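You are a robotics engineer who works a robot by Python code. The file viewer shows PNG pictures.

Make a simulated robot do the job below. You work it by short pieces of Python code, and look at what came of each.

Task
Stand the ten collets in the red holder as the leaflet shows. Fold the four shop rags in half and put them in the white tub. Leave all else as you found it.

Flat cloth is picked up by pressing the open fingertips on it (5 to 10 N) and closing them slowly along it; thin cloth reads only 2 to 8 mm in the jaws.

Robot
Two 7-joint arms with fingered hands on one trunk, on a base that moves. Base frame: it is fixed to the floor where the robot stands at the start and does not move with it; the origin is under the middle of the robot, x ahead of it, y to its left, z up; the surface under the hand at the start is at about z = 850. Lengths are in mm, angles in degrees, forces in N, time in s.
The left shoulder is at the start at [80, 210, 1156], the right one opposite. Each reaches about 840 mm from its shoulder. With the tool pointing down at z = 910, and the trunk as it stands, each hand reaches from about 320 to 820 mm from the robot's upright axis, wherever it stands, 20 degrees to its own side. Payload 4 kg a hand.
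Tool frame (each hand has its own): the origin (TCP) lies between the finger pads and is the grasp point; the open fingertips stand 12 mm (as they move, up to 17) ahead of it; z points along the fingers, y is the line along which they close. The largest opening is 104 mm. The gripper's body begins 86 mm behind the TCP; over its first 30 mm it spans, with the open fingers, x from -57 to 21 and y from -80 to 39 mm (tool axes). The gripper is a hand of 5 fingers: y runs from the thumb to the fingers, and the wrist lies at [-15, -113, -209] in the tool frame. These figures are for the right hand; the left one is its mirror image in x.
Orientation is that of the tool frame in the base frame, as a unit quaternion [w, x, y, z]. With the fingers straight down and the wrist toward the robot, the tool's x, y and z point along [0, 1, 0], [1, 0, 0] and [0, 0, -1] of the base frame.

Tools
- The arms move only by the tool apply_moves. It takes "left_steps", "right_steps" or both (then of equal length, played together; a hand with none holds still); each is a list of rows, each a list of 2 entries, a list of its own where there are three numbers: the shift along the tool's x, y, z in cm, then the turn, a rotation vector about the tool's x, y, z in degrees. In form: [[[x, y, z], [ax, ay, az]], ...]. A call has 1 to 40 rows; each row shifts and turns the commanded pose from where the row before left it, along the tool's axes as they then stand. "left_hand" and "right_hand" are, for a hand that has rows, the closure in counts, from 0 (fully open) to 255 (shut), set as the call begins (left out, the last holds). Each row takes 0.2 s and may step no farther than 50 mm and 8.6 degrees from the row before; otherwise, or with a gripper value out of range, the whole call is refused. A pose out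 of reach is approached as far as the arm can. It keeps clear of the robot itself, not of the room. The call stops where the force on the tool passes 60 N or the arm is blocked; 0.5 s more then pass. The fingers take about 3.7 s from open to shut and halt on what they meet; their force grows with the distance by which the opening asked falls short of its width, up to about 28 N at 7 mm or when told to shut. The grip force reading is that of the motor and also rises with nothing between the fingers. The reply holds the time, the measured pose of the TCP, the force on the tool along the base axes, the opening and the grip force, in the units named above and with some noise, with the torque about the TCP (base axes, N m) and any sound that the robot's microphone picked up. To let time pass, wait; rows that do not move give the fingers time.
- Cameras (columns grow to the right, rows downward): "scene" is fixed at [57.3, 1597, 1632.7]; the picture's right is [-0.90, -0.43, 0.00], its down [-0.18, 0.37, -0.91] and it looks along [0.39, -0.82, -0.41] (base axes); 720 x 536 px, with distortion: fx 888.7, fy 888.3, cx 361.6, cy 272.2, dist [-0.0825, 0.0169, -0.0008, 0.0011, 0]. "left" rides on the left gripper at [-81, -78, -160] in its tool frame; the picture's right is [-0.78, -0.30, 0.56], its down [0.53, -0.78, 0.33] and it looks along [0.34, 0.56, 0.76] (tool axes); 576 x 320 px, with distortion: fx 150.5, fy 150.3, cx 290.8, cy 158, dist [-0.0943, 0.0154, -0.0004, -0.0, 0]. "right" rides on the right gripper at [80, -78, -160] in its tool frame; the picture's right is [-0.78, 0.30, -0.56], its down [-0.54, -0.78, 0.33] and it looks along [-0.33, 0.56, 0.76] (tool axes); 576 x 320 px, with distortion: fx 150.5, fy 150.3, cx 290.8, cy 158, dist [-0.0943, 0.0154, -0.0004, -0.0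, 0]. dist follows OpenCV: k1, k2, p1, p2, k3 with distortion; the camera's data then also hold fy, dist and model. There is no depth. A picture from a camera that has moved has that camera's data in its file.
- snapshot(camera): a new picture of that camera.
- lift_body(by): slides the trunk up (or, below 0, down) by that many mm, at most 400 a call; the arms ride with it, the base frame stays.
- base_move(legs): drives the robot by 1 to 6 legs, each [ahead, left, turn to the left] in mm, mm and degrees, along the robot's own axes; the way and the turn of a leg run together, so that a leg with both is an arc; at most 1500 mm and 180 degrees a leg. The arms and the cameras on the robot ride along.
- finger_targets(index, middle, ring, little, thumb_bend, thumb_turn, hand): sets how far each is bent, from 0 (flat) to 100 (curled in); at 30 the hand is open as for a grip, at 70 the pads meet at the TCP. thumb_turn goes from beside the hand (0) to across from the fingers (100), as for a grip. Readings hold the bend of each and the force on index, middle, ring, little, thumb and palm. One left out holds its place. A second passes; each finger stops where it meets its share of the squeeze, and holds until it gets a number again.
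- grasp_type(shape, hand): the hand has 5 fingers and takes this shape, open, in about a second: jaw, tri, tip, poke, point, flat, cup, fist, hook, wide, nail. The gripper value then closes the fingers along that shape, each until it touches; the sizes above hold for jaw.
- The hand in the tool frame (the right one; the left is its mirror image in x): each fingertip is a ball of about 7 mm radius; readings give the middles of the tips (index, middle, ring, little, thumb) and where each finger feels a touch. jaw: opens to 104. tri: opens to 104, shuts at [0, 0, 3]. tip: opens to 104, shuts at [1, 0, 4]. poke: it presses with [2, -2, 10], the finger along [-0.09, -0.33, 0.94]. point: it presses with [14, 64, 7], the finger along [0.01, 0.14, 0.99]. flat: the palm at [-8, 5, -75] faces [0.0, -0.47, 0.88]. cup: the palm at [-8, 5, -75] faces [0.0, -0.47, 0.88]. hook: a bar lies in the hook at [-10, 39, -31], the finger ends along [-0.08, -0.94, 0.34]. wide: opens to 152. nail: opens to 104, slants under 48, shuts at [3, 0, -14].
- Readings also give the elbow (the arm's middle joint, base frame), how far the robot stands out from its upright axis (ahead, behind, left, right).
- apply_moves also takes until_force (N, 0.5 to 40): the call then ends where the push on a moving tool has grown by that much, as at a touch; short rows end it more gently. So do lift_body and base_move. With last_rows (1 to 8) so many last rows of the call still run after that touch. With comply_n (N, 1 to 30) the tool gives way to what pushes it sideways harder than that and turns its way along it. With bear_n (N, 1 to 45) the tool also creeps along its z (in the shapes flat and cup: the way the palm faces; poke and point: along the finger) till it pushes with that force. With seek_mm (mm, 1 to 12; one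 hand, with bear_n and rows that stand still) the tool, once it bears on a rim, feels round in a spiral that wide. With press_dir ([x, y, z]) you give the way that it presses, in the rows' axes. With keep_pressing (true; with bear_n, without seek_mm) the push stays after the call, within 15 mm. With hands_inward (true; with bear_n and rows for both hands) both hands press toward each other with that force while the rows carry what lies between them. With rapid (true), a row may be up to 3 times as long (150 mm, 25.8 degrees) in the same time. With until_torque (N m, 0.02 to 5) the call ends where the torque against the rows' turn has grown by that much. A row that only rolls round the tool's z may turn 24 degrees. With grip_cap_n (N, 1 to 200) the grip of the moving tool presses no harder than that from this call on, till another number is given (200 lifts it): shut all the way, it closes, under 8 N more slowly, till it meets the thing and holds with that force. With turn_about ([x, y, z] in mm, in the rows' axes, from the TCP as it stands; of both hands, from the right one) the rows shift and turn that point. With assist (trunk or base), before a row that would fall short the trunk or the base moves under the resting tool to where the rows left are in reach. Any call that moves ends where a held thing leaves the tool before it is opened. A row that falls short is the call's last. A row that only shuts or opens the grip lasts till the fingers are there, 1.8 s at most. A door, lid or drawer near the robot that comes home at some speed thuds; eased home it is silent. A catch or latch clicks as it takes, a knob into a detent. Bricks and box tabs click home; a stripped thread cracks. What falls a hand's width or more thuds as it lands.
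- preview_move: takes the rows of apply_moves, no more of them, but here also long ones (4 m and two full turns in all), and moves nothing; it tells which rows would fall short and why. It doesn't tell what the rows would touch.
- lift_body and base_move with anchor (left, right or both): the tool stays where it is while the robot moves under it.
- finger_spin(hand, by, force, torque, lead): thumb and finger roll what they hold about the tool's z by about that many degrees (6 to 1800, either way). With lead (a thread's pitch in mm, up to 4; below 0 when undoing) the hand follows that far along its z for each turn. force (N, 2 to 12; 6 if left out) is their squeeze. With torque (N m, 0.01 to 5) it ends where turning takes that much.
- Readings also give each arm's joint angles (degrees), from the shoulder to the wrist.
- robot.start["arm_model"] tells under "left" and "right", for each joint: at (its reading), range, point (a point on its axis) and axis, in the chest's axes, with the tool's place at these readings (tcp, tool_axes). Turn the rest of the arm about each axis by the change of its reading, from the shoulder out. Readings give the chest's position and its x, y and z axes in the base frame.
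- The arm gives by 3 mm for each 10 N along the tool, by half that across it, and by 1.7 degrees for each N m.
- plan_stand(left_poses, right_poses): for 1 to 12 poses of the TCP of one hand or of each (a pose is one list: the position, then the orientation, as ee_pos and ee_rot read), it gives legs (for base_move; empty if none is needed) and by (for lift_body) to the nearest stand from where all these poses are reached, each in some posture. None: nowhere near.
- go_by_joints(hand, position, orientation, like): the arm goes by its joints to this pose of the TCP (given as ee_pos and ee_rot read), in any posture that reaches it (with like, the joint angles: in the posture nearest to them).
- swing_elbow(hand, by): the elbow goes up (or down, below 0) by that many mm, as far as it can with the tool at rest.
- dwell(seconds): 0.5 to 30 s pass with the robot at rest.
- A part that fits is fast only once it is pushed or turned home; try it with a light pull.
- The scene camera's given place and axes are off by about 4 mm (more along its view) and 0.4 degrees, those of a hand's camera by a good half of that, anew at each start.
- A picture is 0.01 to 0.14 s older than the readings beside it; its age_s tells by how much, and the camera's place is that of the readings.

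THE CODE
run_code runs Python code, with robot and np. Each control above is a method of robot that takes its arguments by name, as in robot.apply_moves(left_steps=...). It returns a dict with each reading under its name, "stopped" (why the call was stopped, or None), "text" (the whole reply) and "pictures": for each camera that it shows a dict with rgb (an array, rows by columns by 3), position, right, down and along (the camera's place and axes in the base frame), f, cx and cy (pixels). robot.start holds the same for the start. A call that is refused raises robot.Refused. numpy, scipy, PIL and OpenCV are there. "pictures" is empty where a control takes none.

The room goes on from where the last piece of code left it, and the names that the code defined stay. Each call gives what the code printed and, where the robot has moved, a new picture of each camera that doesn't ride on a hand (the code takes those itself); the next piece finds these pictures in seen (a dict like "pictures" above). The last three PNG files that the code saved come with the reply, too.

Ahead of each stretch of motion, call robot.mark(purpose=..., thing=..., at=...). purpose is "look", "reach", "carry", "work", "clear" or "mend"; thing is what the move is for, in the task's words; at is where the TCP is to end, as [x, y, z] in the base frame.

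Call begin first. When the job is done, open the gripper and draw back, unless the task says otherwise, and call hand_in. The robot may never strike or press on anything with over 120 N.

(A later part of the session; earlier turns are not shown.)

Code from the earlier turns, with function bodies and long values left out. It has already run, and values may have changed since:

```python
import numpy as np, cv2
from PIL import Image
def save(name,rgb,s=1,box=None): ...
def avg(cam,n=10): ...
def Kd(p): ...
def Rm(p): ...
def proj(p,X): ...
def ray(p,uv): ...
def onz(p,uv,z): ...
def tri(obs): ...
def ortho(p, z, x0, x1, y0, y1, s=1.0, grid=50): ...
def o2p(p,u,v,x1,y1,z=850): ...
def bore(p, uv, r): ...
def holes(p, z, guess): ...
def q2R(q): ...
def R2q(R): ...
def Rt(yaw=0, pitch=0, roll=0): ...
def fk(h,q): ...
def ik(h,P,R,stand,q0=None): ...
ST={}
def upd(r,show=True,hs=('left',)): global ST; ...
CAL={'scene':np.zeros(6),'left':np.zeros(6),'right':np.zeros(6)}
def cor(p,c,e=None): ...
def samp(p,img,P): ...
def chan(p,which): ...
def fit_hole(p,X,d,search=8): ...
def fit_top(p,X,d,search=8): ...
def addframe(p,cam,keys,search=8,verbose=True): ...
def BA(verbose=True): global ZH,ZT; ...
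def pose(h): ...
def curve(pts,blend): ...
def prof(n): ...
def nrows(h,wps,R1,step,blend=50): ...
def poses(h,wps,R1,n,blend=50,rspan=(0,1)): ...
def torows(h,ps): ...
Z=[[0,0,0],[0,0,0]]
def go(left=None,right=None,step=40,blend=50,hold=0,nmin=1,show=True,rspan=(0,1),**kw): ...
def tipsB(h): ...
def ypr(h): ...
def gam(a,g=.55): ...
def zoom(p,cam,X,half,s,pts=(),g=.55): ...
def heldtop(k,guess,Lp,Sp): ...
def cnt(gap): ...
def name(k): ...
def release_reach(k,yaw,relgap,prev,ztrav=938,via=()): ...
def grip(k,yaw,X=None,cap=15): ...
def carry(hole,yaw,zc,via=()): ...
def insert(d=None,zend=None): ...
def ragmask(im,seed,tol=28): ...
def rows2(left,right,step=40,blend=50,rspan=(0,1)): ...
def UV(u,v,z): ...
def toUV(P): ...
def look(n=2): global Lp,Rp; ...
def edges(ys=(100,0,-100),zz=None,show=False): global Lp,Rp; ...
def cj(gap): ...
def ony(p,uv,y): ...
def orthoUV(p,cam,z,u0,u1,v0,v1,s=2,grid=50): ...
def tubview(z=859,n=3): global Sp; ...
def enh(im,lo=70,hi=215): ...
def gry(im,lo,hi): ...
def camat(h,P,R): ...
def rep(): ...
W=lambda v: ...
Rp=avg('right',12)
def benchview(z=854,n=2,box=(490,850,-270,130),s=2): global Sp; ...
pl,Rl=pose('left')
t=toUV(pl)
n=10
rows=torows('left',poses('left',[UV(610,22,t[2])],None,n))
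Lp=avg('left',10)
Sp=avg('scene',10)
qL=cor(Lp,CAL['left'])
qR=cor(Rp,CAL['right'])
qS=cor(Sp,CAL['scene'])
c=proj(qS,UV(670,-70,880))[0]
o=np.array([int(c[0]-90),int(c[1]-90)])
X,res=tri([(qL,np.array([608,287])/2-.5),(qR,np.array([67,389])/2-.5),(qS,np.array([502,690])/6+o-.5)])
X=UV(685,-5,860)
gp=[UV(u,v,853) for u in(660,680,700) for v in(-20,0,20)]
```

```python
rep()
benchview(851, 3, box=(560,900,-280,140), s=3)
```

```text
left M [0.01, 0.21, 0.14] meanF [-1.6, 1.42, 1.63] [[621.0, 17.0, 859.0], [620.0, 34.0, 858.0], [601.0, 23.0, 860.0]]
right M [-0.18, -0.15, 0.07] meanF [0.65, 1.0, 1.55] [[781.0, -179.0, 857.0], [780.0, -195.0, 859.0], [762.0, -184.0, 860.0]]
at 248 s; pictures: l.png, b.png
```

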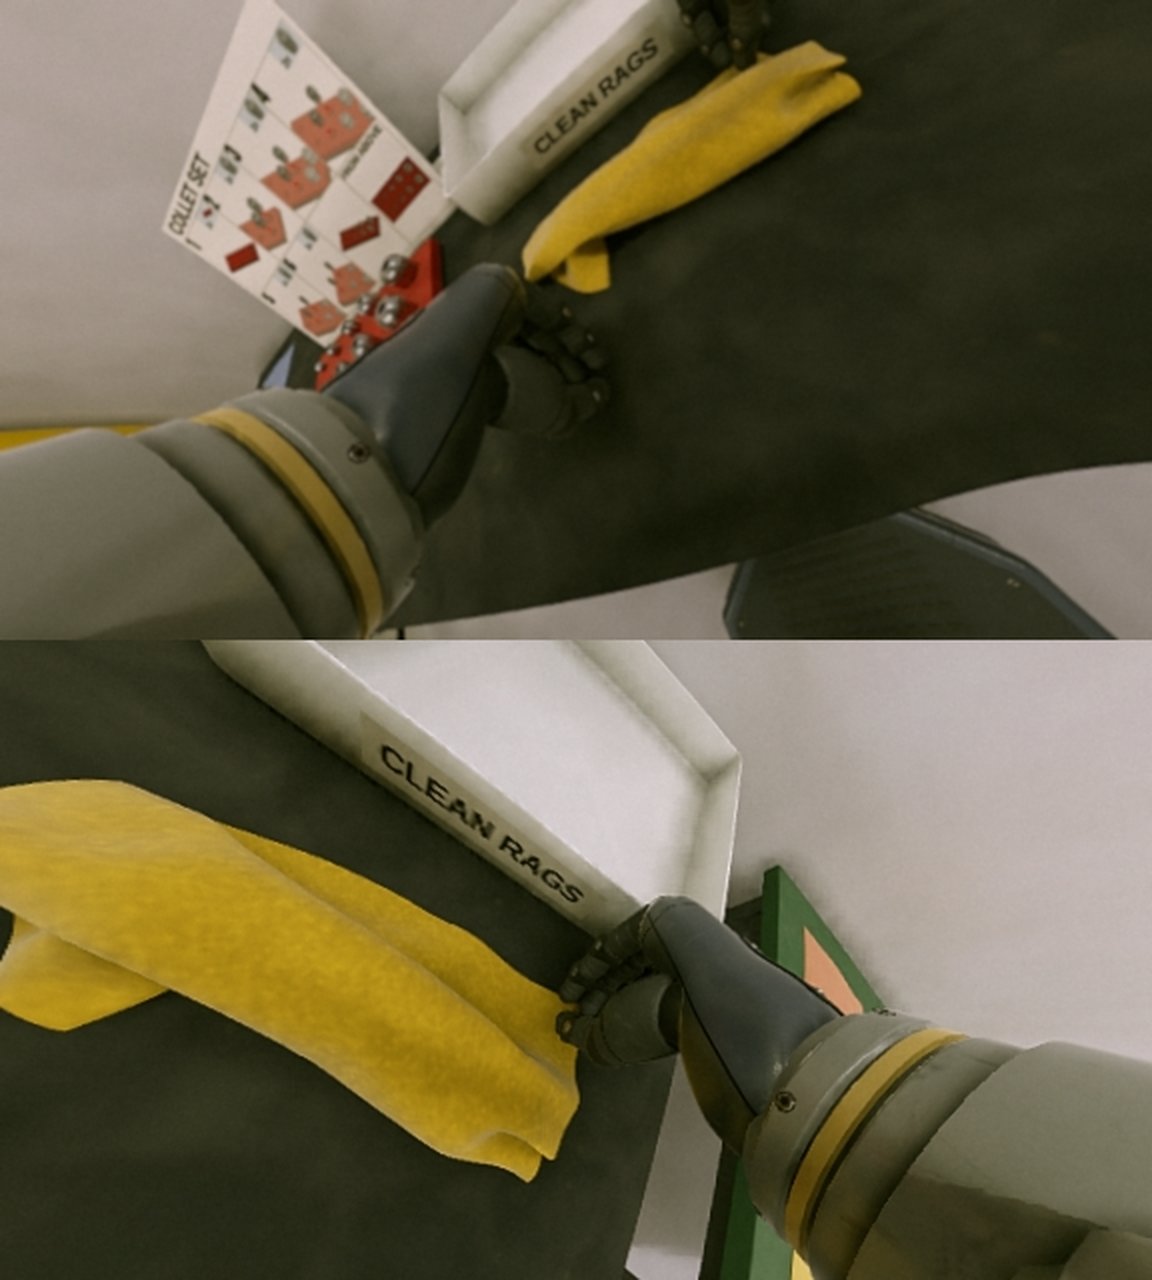

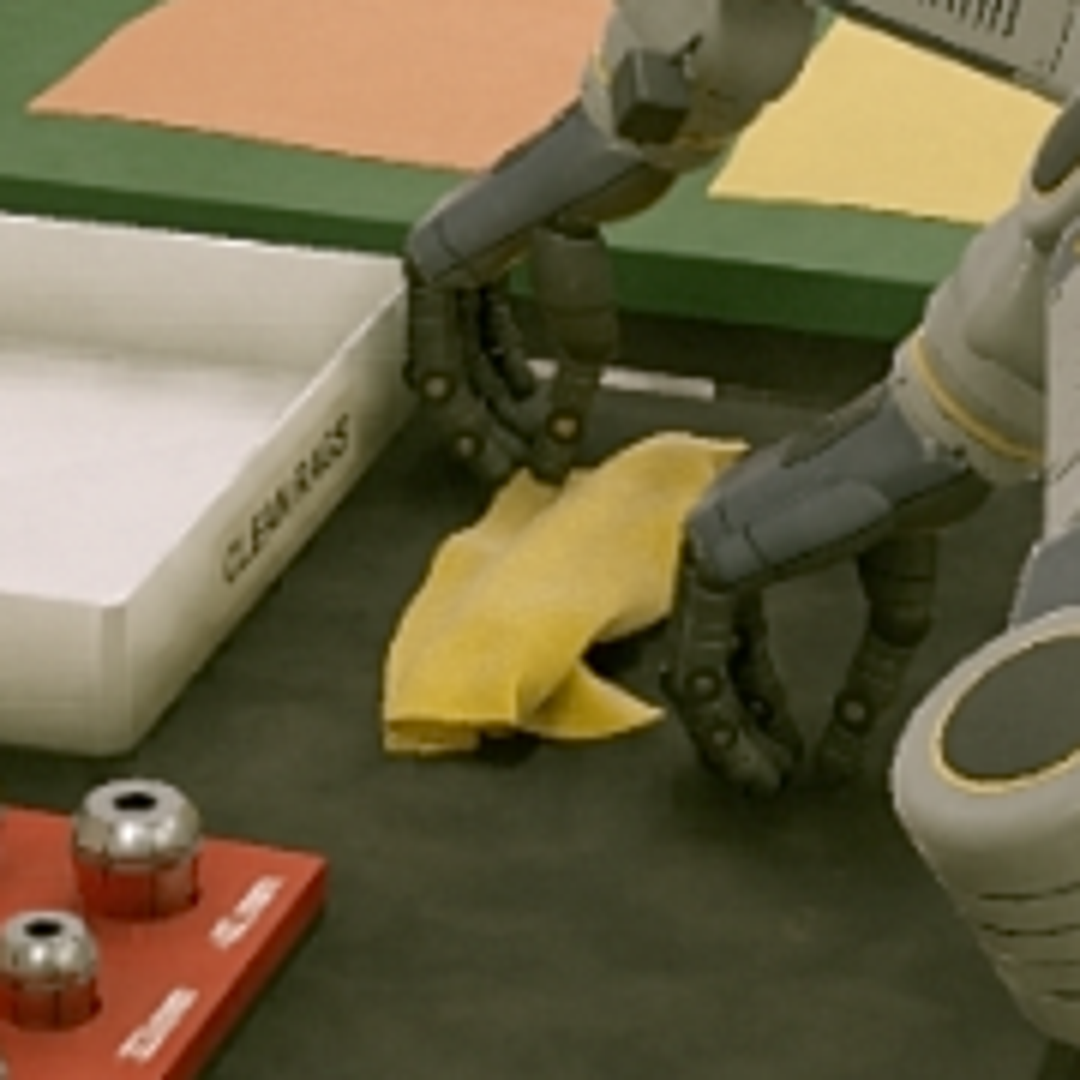

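```python
box=(600,860,-260,100)
save('a.png',np.hstack([orthoUV(Lp,'left',856,*box,2.6),orthoUV(Rp,'right',856,*box,2.6)]))
save('c.png',zoom(Lp,'left',UV(700,0,860),45,11,[],.7))
save('d.png',zoom(Lp,'left',UV(710,-190,860),35,14,[],.7))
print(ST.keys())
```

```text
dict_keys(['stopped', 'text', 't', 'left_ee_pos', 'left_ee_rot', 'left_force', 'left_moment', 'left_finger_gap', 'left_finger_force', 'left_shape', 'left_bend', 'left_finger forces', 'left_fingertips', 'left_joint angles', 'left_elbow', 'right_ee_pos', 'right_ee_rot', 'right_force', 'right_moment', 'right_finger_gap', 'right_finger_force', 'right_shape', 'right_bend', 'right_finger forces', 'right_fingertips', 'right_joint angles', 'right_elbow', 'trunk travel left (down, up)', 'robot x, y, heading', 'stands out', 'chest position', 'chest axes', 'arm_model', "left joints allow a turn about the tool's z of", "right joints allow a turn about the tool's z of", 'left_mean force', 'left_touch', 'right_mean force', 'stopped in row 1 (left hand)', 'right_touch'])
at 248 s; pictures: a.png, c.png, d.png
```

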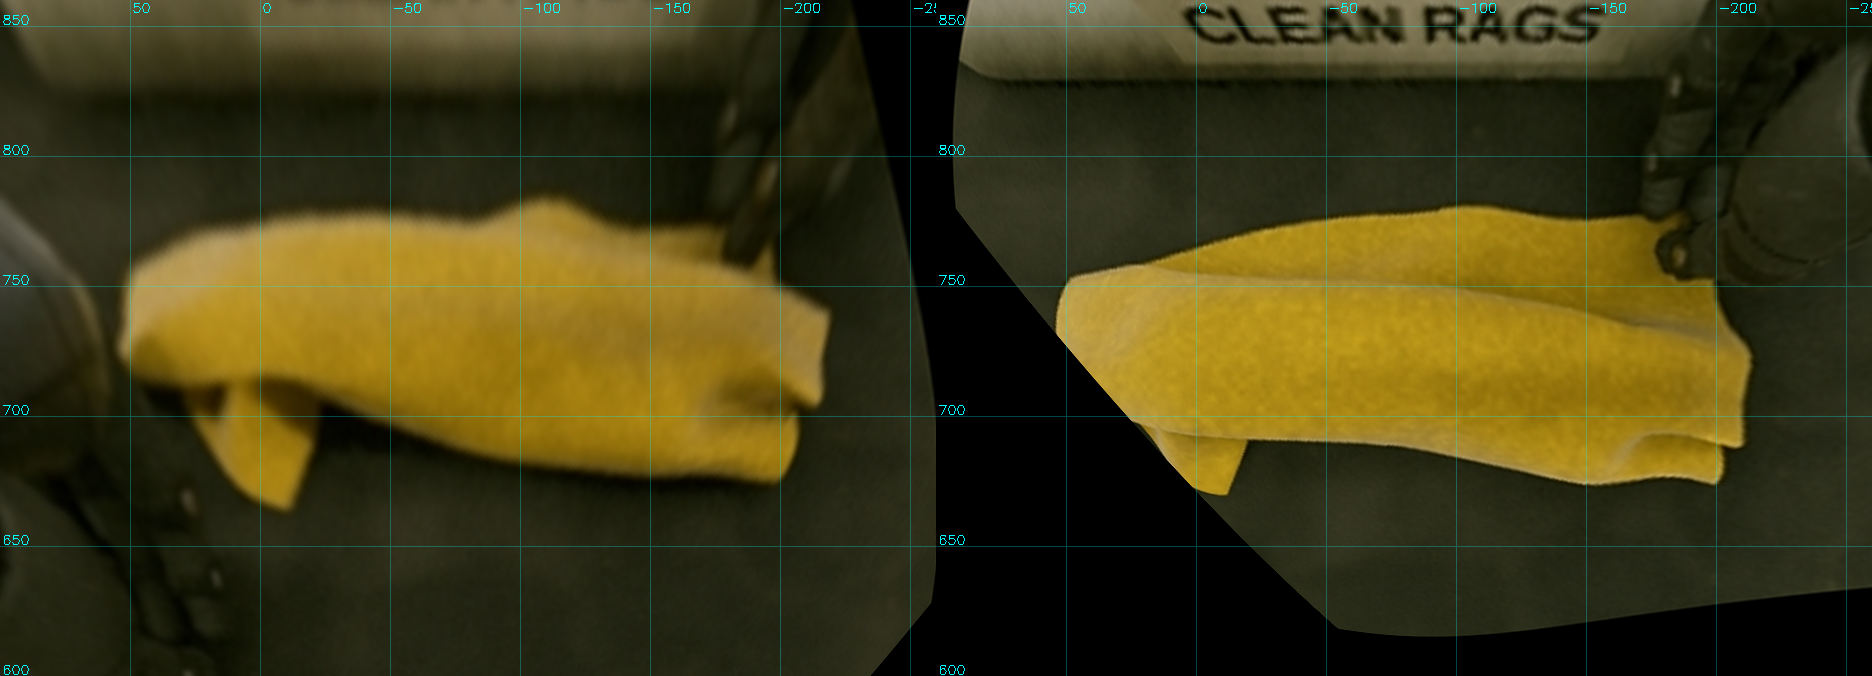

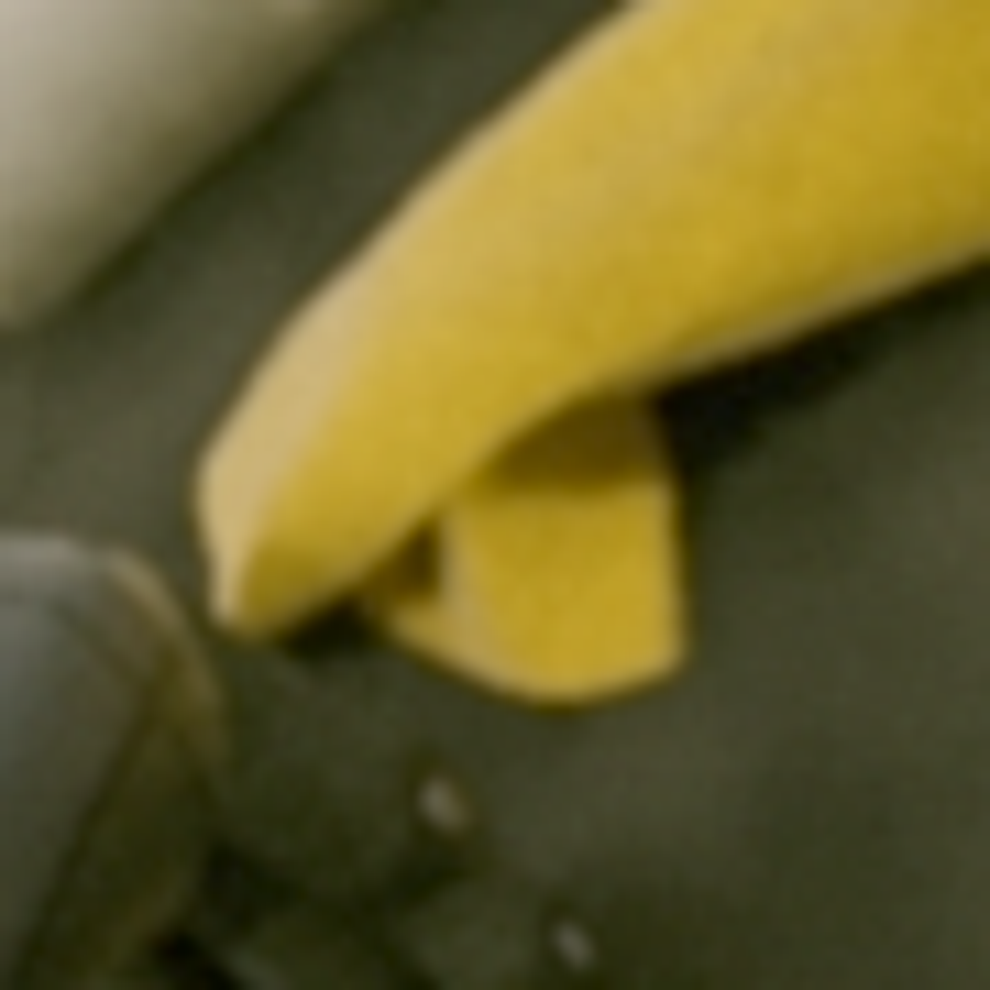

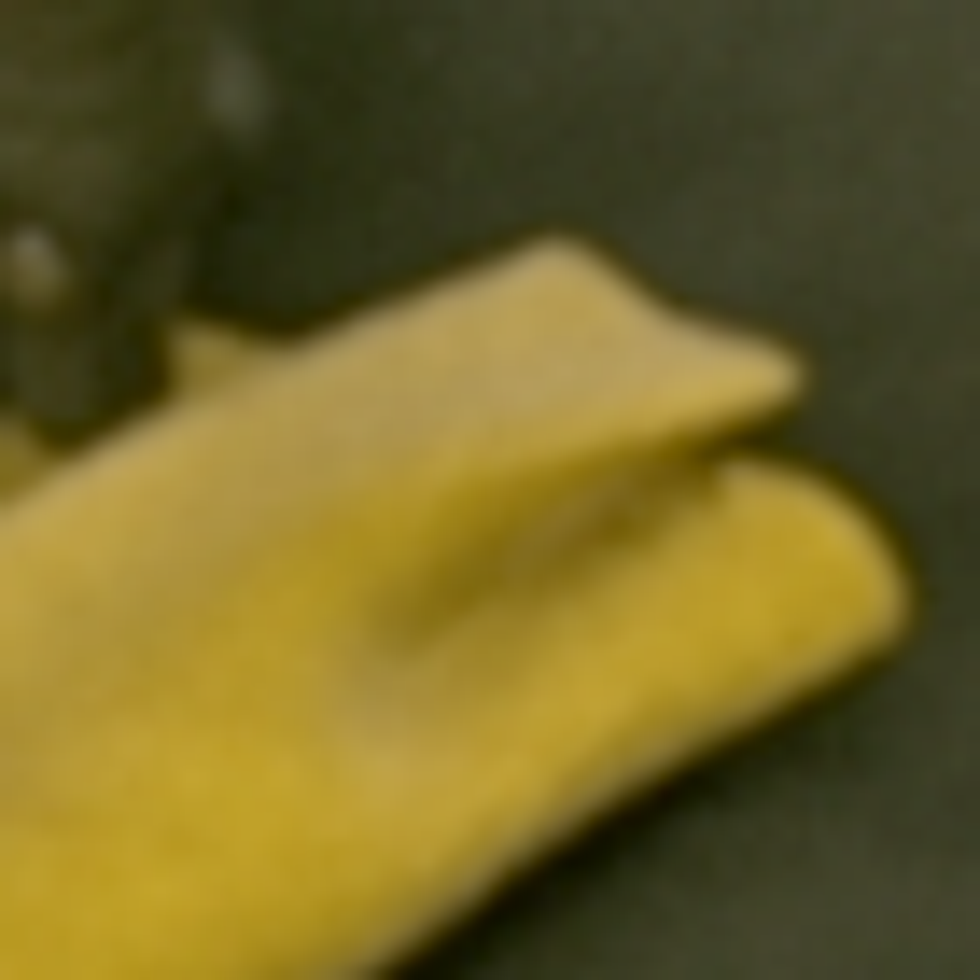

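```python
Lp=avg('left',6); Rp=avg('right',6); Sp=avg('scene',8)
def zg(p,cam,X,half,s,g=.7,pts=(),step=5):
    q=cor(p,CAL[cam]); c=proj(q,X)[0]; x0,y0=int(c[0]-half),int(c[1]-half)
    im=np.array(Image.fromarray(gam(p['rgb'],g)).crop((x0,y0,x0+2*half,y0+2*half)).resize((2*half*s,2*half*s),Image.BICUBIC))
    for x in range(x0,x0+2*half):
        if x%step==0:
            u=int((x-x0+.5)*s); cv2.line(im,(u,0),(u,8),(0,255,255),1)
            if x%(2*step)==0: cv2.putText(im,str(x),(u-12,22),0,.45,(0,255,255),1)
    for y in range(y0,y0+2*half):
        if y%step==0:
            v=int((y-y0+.5)*s); cv2.line(im,(0,v),(8,v),(0,255,255),1)
            if y%(2*step)==0: cv2.putText(im,str(y),(10,v+4),0,.45,(0,255,255),1)
    for P in pts:
        u=(proj(q,P)[0]-[x0,y0]+.5)*s; cv2.drawMarker(im,(int(u[0]),int(u[1])),(0,255,255),cv2.MARKER_CROSS,8,1)
    print(cam,'origin',x0,y0,'scale',s)
    return im
X=UV(688,0,858)
pts=[UV(u,v,852.5) for u in(660,680,700) for v in(-20,0,20)]
save('a.png',np.hstack([zg(Lp,'left',X,25,12,pts=pts),zg(Rp,'right',X,50,6,pts=pts),zg(Sp,'scene',X,25,12,pts=pts)]))
for c,p in(('left',Lp),('right',Rp),('scene',Sp)): print(c,toUV(cor(p,CAL[c])['position']).round())
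print(ST['text'])
```

```text
left origin 266 109 scale 12
right origin -9 113 scale 6
scene origin 374 262 scale 12
left [ 540.  -56. 1024.]
right [ 709. -105. 1028.]
scene [ 249. 1583. 1639.]
t: 248.5
left_ee_pos: [603.3, 97.2, 862.9]
left_ee_rot: [-0.008, 0.661, 0.751, -0.012]
left_force: [3.9, 0.2, 5.5]
left_moment: [0.01, 0.21, 0.14]
left_finger_gap: 4.0
left_finger_force: 0.1
left_shape: jaw
left_bend: [67.0, 68.0, 68.0, 69.0, 68.0, 100.0]
left_finger forces: [3.7, 0.1, 0.1, 0.0, 0.1, 0.0]
left_fingertips: [[-5.8, 10.9, 4.1], [11.5, 9.4, 4.4], [27.6, 10.1, 0.9], [42.6, 9.9, -13.0], [0.1, -9.6, 3.4]]
left_touch: [[-10.1, 10.9, 12.2], -, -, -, -]
left_joint angles: [25.4, 59.4, -85.6, 107.1, 26.7, -93.1, 73.4]
left_elbow: [413.0, 379.0, 1003.0]
right_ee_pos: [789.3, -88.3, 862.8]
right_ee_rot: [-0.031, 0.662, 0.748, -0.037]
right_force: [1.5, 1.5, 6.1]
right_moment: [-0.18, -0.15, 0.07]
right_finger_gap: 5.0
right_finger_force: 0.0
right_shape: jaw
right_bend: [69.0, 69.0, 69.0, 68.0, 68.0, 100.0]
right_finger forces: [3.3, 0.1, 0.1, 0.1, 0.1, 0.1]
right_fingertips: [[5.2, 9.1, 4.7], [-11.2, 8.2, 3.5], [-27.8, 10.0, -0.3], [-42.8, 11.3, -13.2], [0.1, -9.9, 3.9]]
right_touch: [[10.4, 10.1, 12.4], -, -, -, -]
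right_joint angles: [-40.3, 72.7, 82.3, 73.5, -53.5, -65.6, -35.8]
right_elbow: [433.0, 30.0, 1065.0]
left joints allow a turn about the tool's z of: [220.0, 0.0]
right joints allow a turn about the tool's z of: [60.0, -90.0]
trunk travel left (down, up): [-531.0, 309.0]
robot x, y, heading: [146.9, 10.6, 6.4]
stands out: [680.0, 270.0, 410.0, 300.0]
chest position: [151.7, 9.6, 1156.7]
chest axes: [[0.9938, 0.1115, -0.0023], [-0.1115, 0.9938, -0.0006], [0.0022, 0.0008, 1.0]]
at 248 s; pictures: a.png
```

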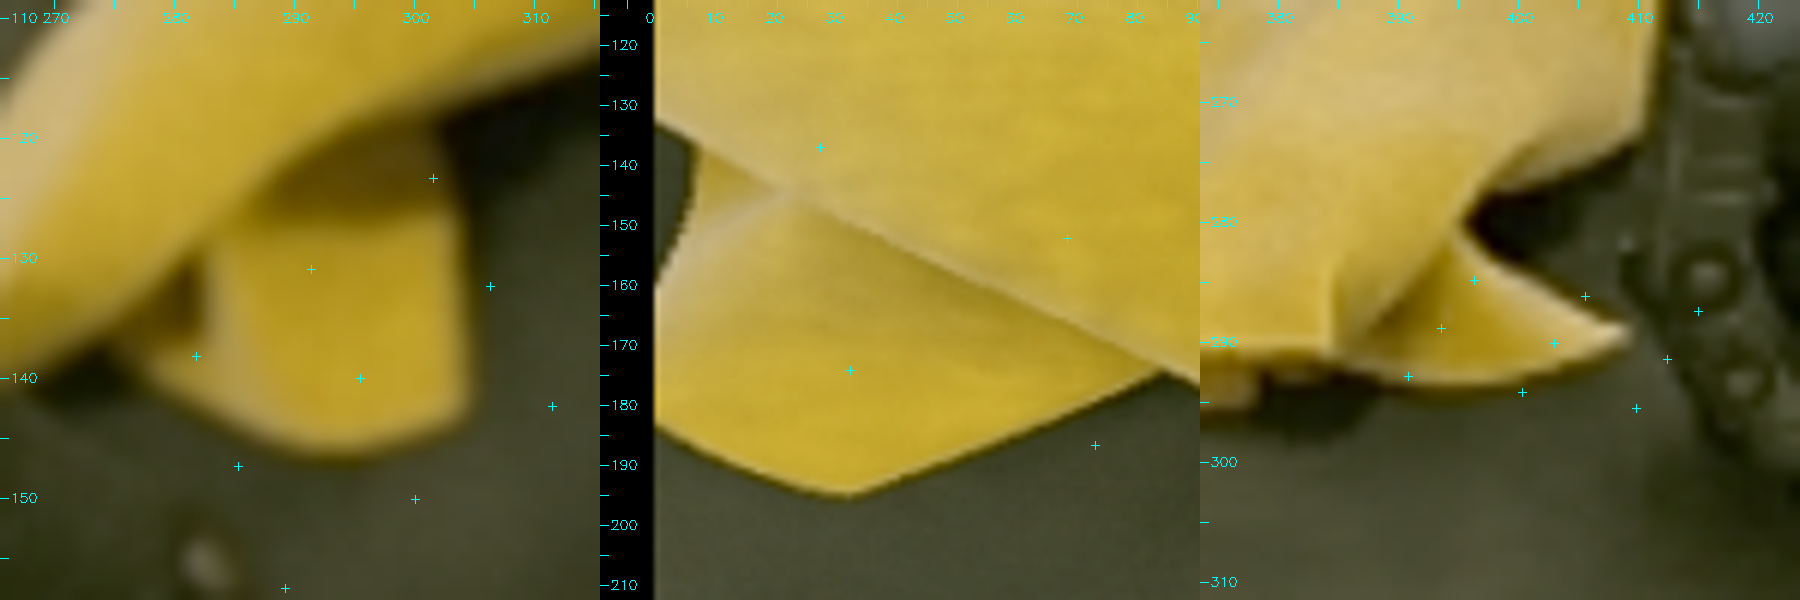

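```python
RL=Rt(7-78,0,0)
wps=[UV(612,22,890),UV(680,-2,893)]
rows=torows('left',poses('left',wps,RL,nrows('left',wps,RL,40,20),20,(0.05,1)))
pv=robot.preview_move(left_steps=rows); print(pv['text'][:600])
```

```text
every row is in reach
left fingertips at the last pose, as now bent (base frame): [[672.0, 69.0, 886.0], [687.0, 76.0, 887.0], [704.0, 80.0, 890.0], [718.0, 84.0, 903.0], [671.0, 90.0, 888.0]]
at 248 s; pictures: scene
```

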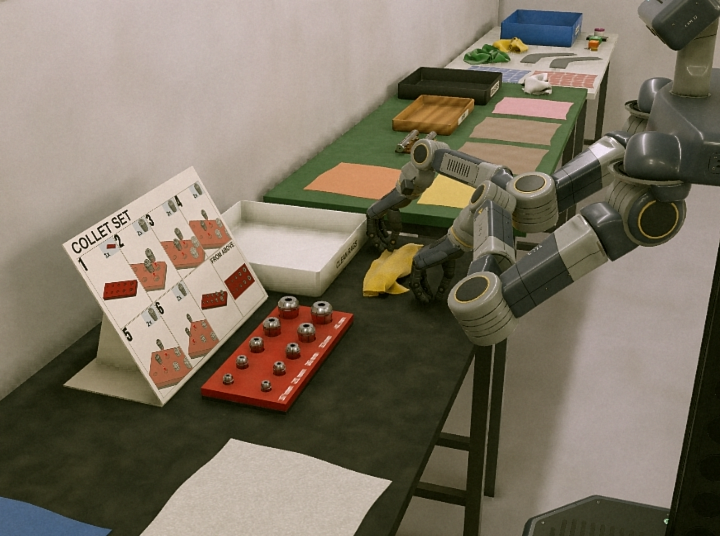

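```python
robot.mark(purpose='mend',thing='yellow shop rag',at=UV(683,-3,863).round().tolist())
wps=[UV(612,22,892),UV(680,-2,900)]
go(left=(wps,RL),blend=20,rspan=(0.05,1))
upd(robot.grasp_type(shape='tip',hand='left'))
print(ST['left_fingertips'],ST['left_bend'],ST['left_elbow'],[toUV(t).round(0).tolist() for t in tipsB('left')])
look(2)
```

```text
t=251.8 stop=None | left p=[675.0, 80.7, 896.9] F=[-0.3, 2.0, 2.3] gap=4.3 gf=0.1 ff=[0.0, 0.0, 0.0, 0.0, 0.0, 0.1]
t=252.7 stop=None | left p=[675.0, 80.5, 897.0] F=[-0.4, 1.9, 2.3] gap=92.2 gf=0.0 ff=[0.1, 0.1, 0.0, 0.1, 0.1, 0.0]
[[0.0, 58.1, 1.5], [8.4, -4.4, -46.3], [25.7, -8.1, -50.5], [36.2, -8.8, -57.5], [0.3, -58.3, 1.7]] [32.0, 93.0, 93.0, 93.0, 33.0, 98.0] [434.0, 392.0, 1053.0] [[692.0, -59.0, 895.0], [687.0, 3.0, 943.0], [703.0, 10.0, 948.0], [713.0, 13.0, 955.0], [668.0, 55.0, 896.0]]
at 254 s; pictures: scene, l.png
```

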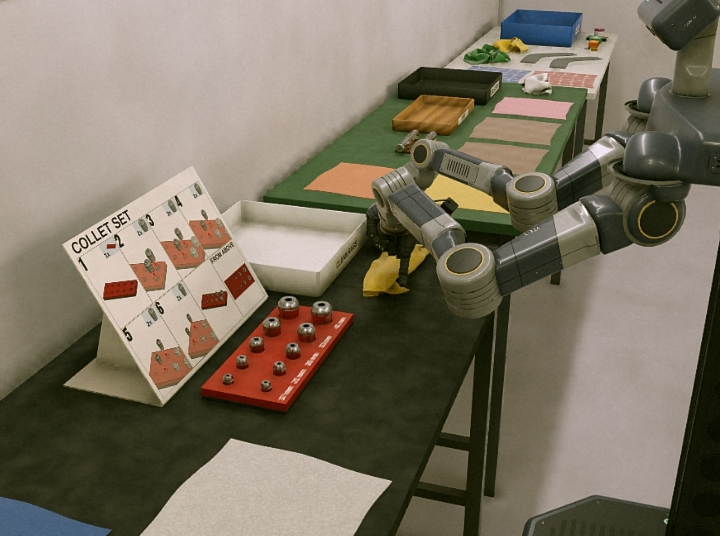

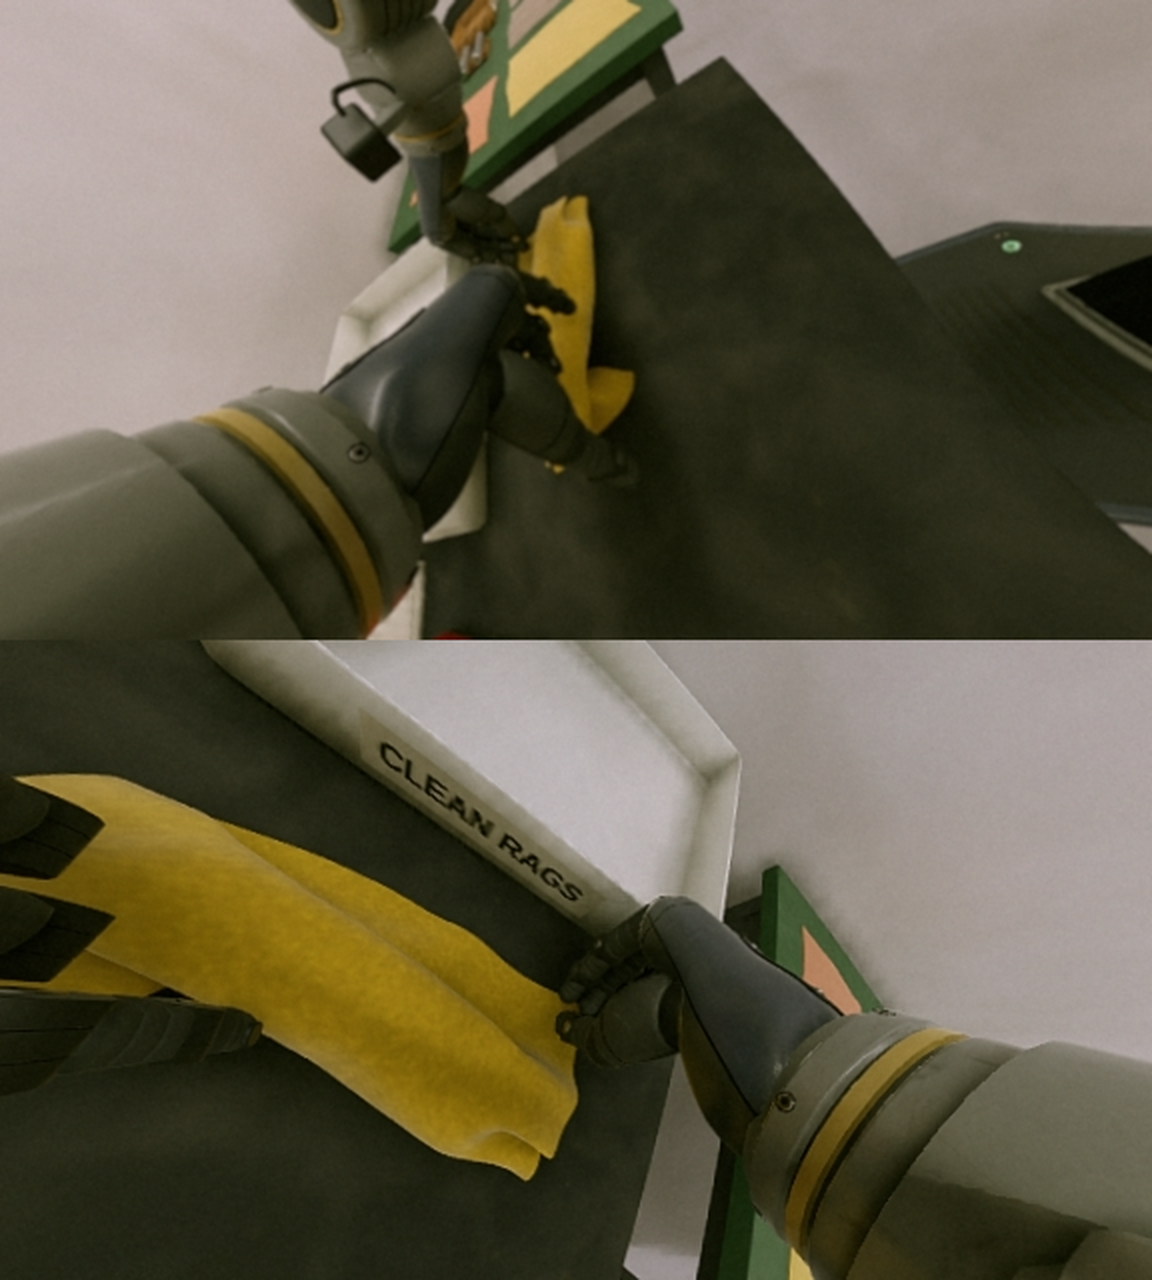

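```python
go(left=([UV(681,-1,890),UV(683,0,866)],None),step=8,blend=10,hold=3,left_hand=cj(44))
print([toUV(t).round(0).tolist() for t in tipsB('left')[[0,4]]])
look(2)
save('a.png',np.hstack([zg(Lp,'left',X,45,8),zg(Rp,'right',UV(688,-30,858),60,6)]))
```

```text
t=258.1 stop=None | left p=[677.5, 83.5, 865.5] F=[-0.6, 2.1, 3.7] gap=42.8 gf=0.0 ff=[0.0, 0.1, 0.0, 0.1, 0.0, 0.0]
[[689.0, -28.0, 861.0], [676.0, 30.0, 863.0]]
left origin 249 143 scale 8
right origin 34 123 scale 6
at 258 s; pictures: scene, l.png, a.png
```

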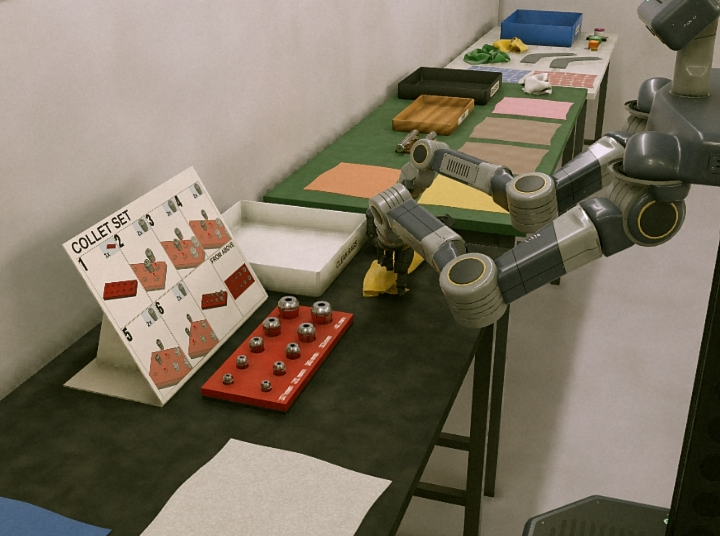

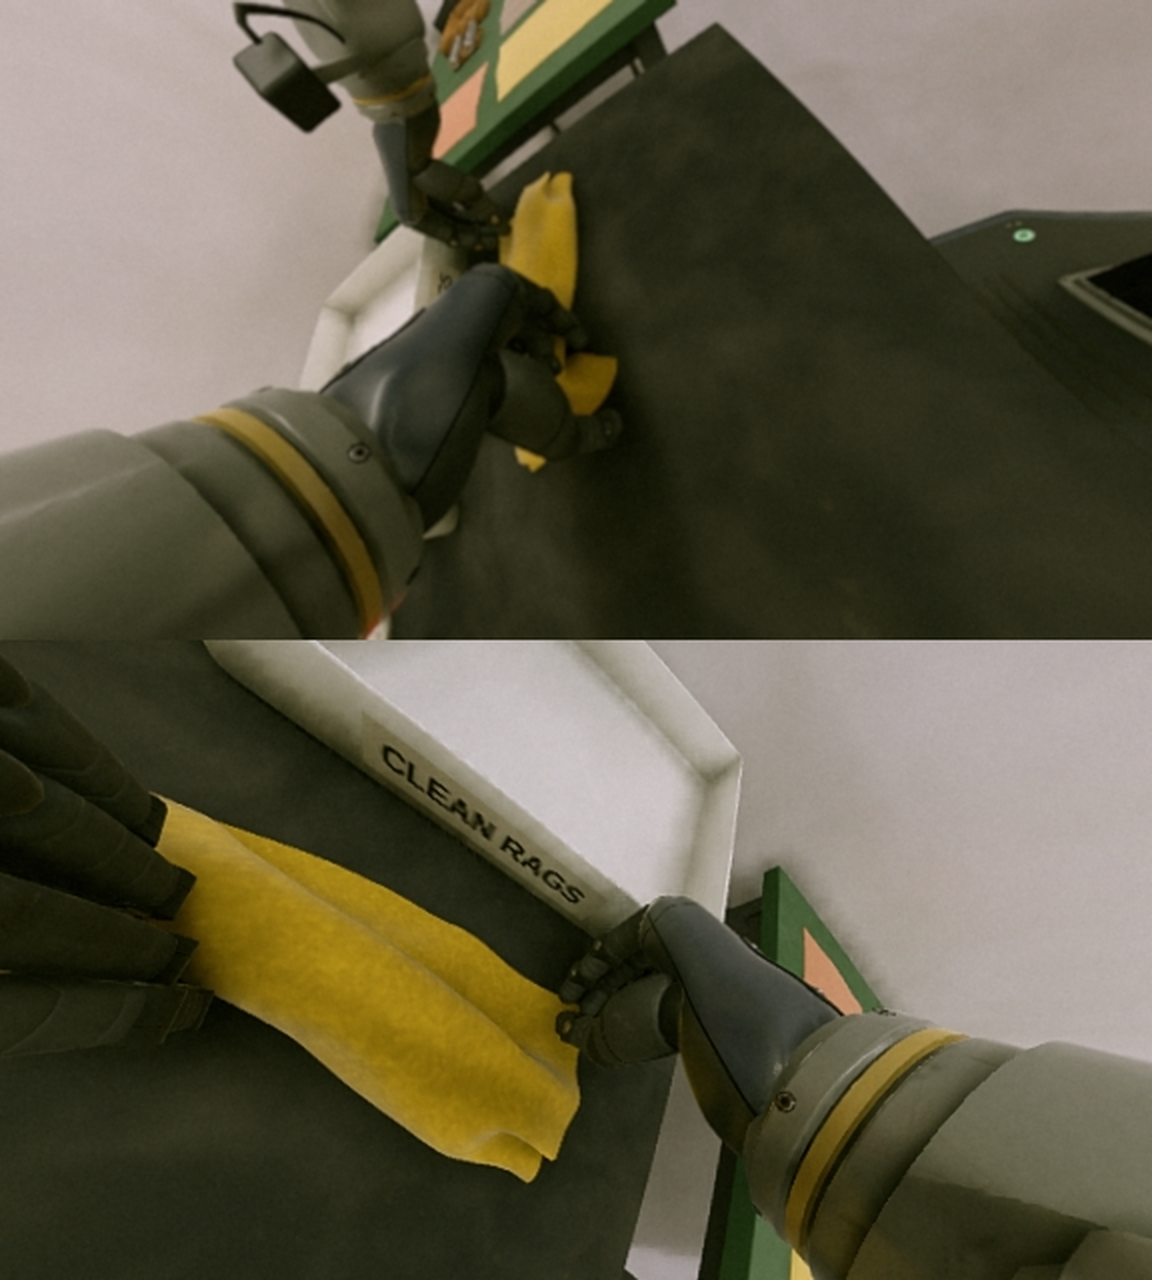

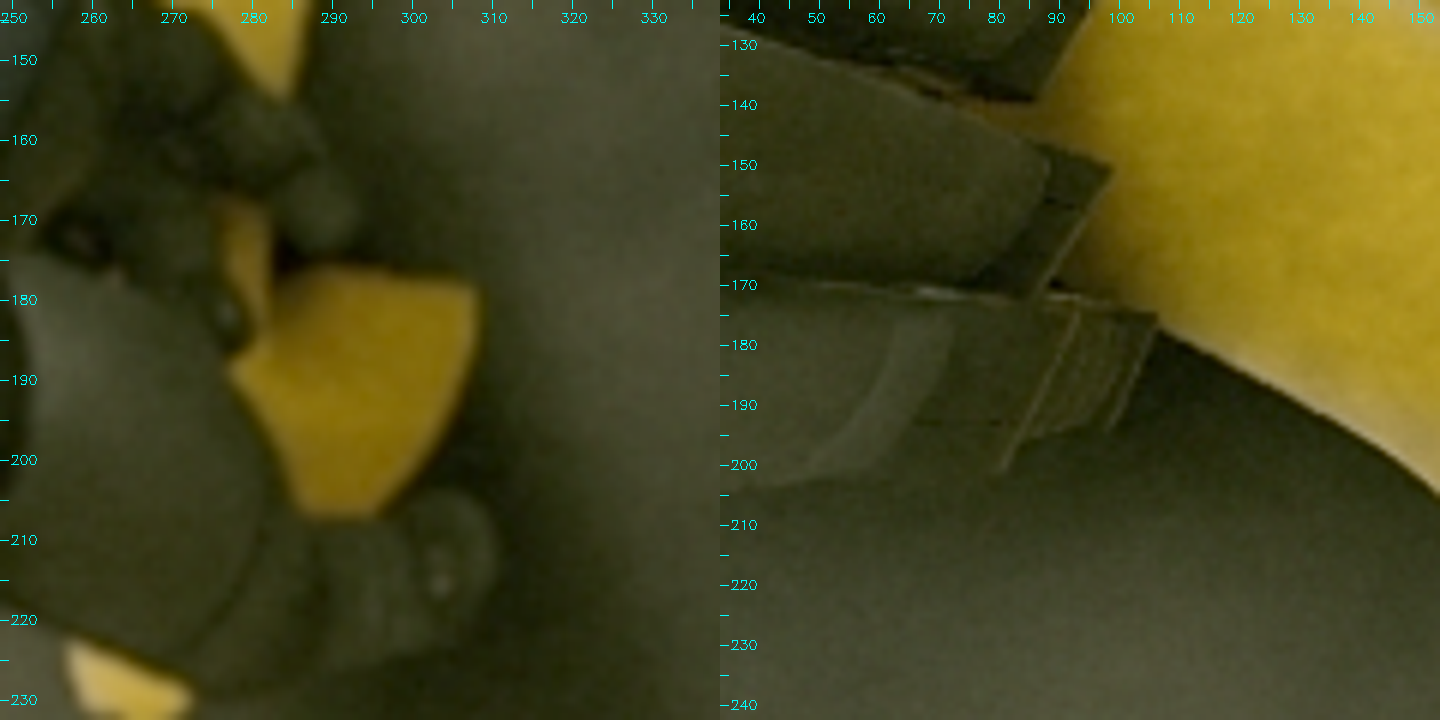

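```python
upd(robot.apply_moves(left_steps=[[[0,0,0.15],[0,0,0]]]+[Z]*9,left_hand=255))
print([toUV(t).round(0).tolist() for t in tipsB('left')[[0,4]]])
look(2); Sp=avg('scene',3)
save('a.png',np.hstack([zg(Lp,'left',X,45,8),zg(Sp,'scene',X,45,8)]))
```

```text
t=260.6 stop=None | left p=[677.7, 83.3, 864.1] F=[0.4, 1.6, 4.1] gap=0.0 gf=28.9 ff=[0.0, 0.1, 0.0, 0.1, 0.0, 0.0]
[[680.0, 1.0, 862.0], [686.0, 4.0, 861.0]]
left origin 249 143 scale 8
scene origin 354 242 scale 8
at 261 s; pictures: scene, l.png, a.png
```

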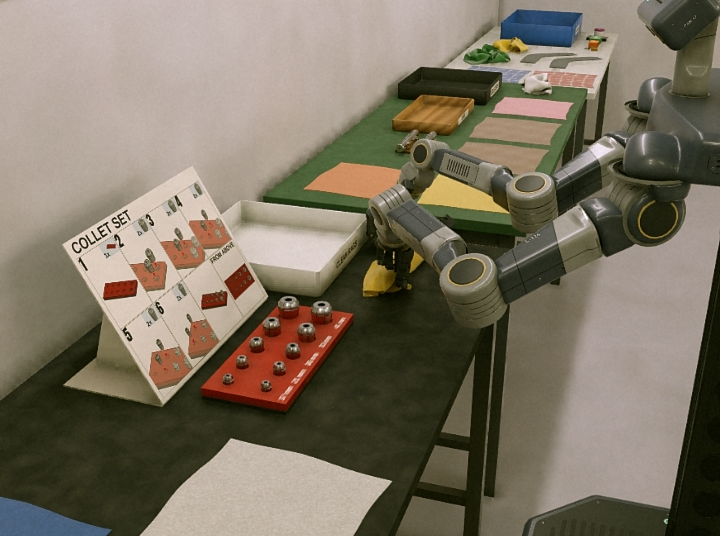

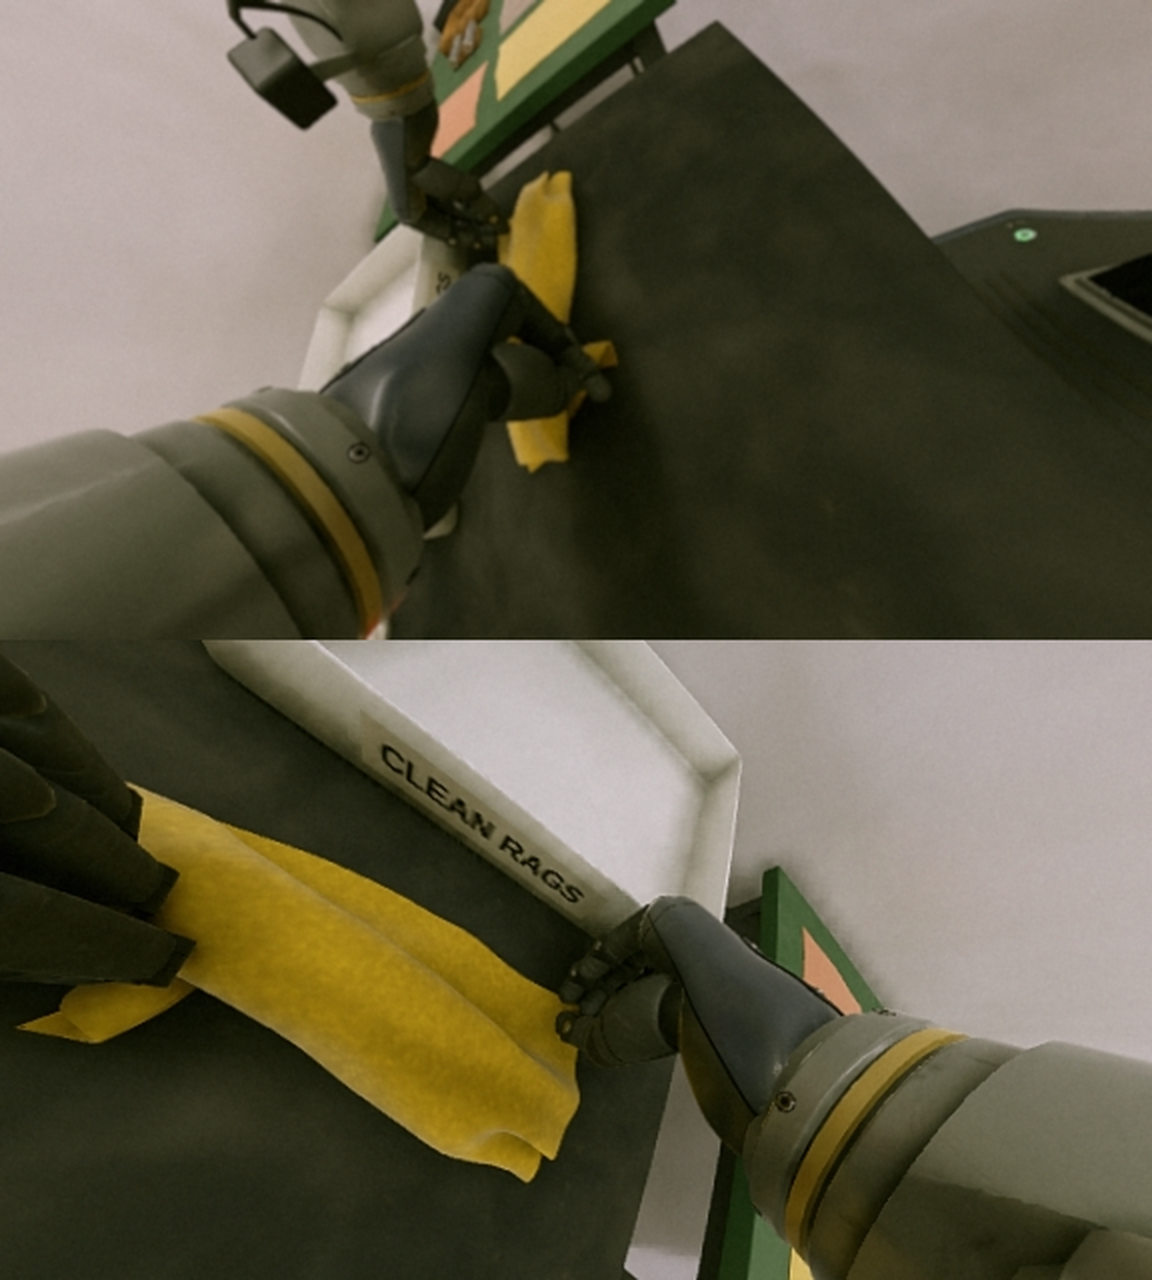

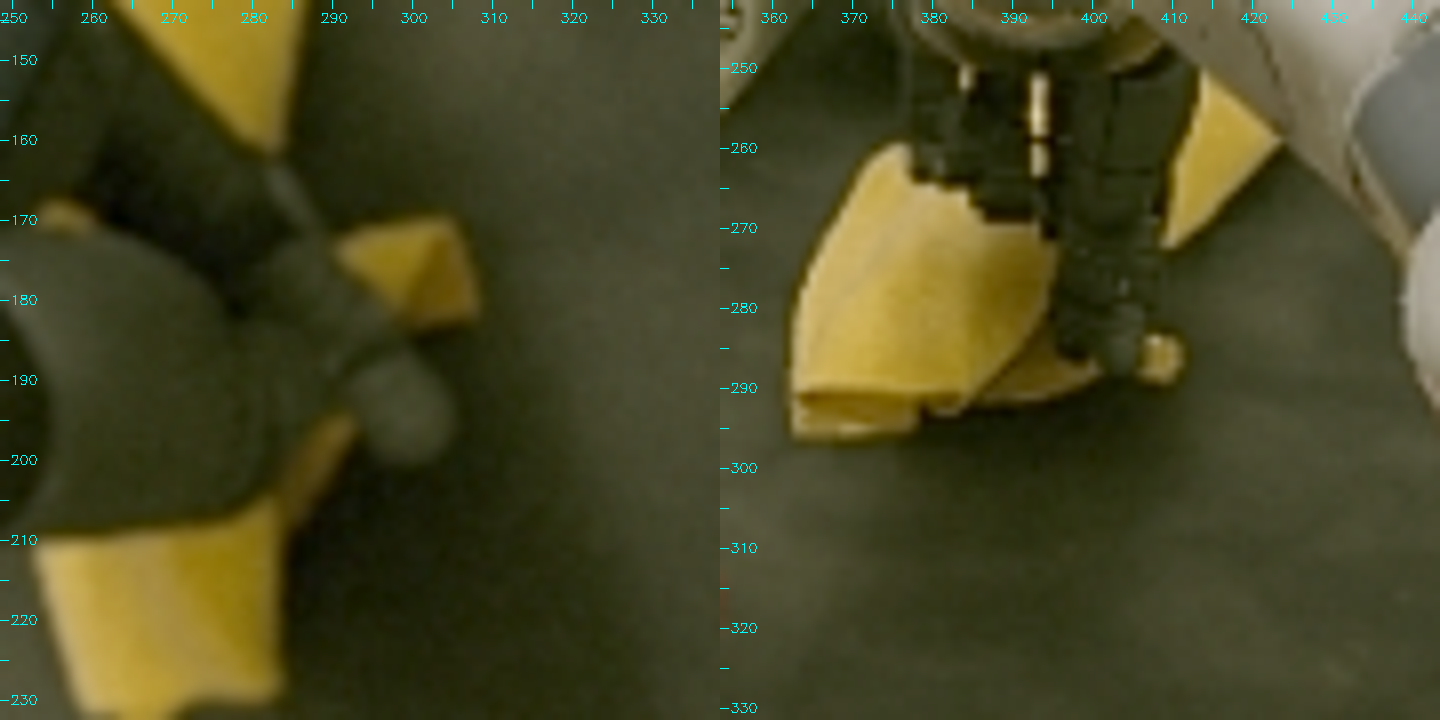

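```python
robot.mark(purpose='mend',thing='yellow shop rag',at=UV(650,10,925).round().tolist())
go(left=([UV(655,8,915)],None),step=15)
look(2); Sp=avg('scene',3)
Xl=pose('left')[0]
save('a.png',np.hstack([zg(Lp,'left',Xl,45,8),zg(Sp,'scene',Xl,60,6)]))
```

```text
t=262.6 stop=None | left p=[648.8, 87.6, 914.5] F=[0.2, 0.6, 2.7] gap=0.0 gf=3.0 ff=[0.0, 0.0, 0.1, 0.0, 0.0, 0.0]
left origin 249 141 scale 8
scene origin 354 205 scale 6
at 263 s; pictures: scene, l.png, a.png
```

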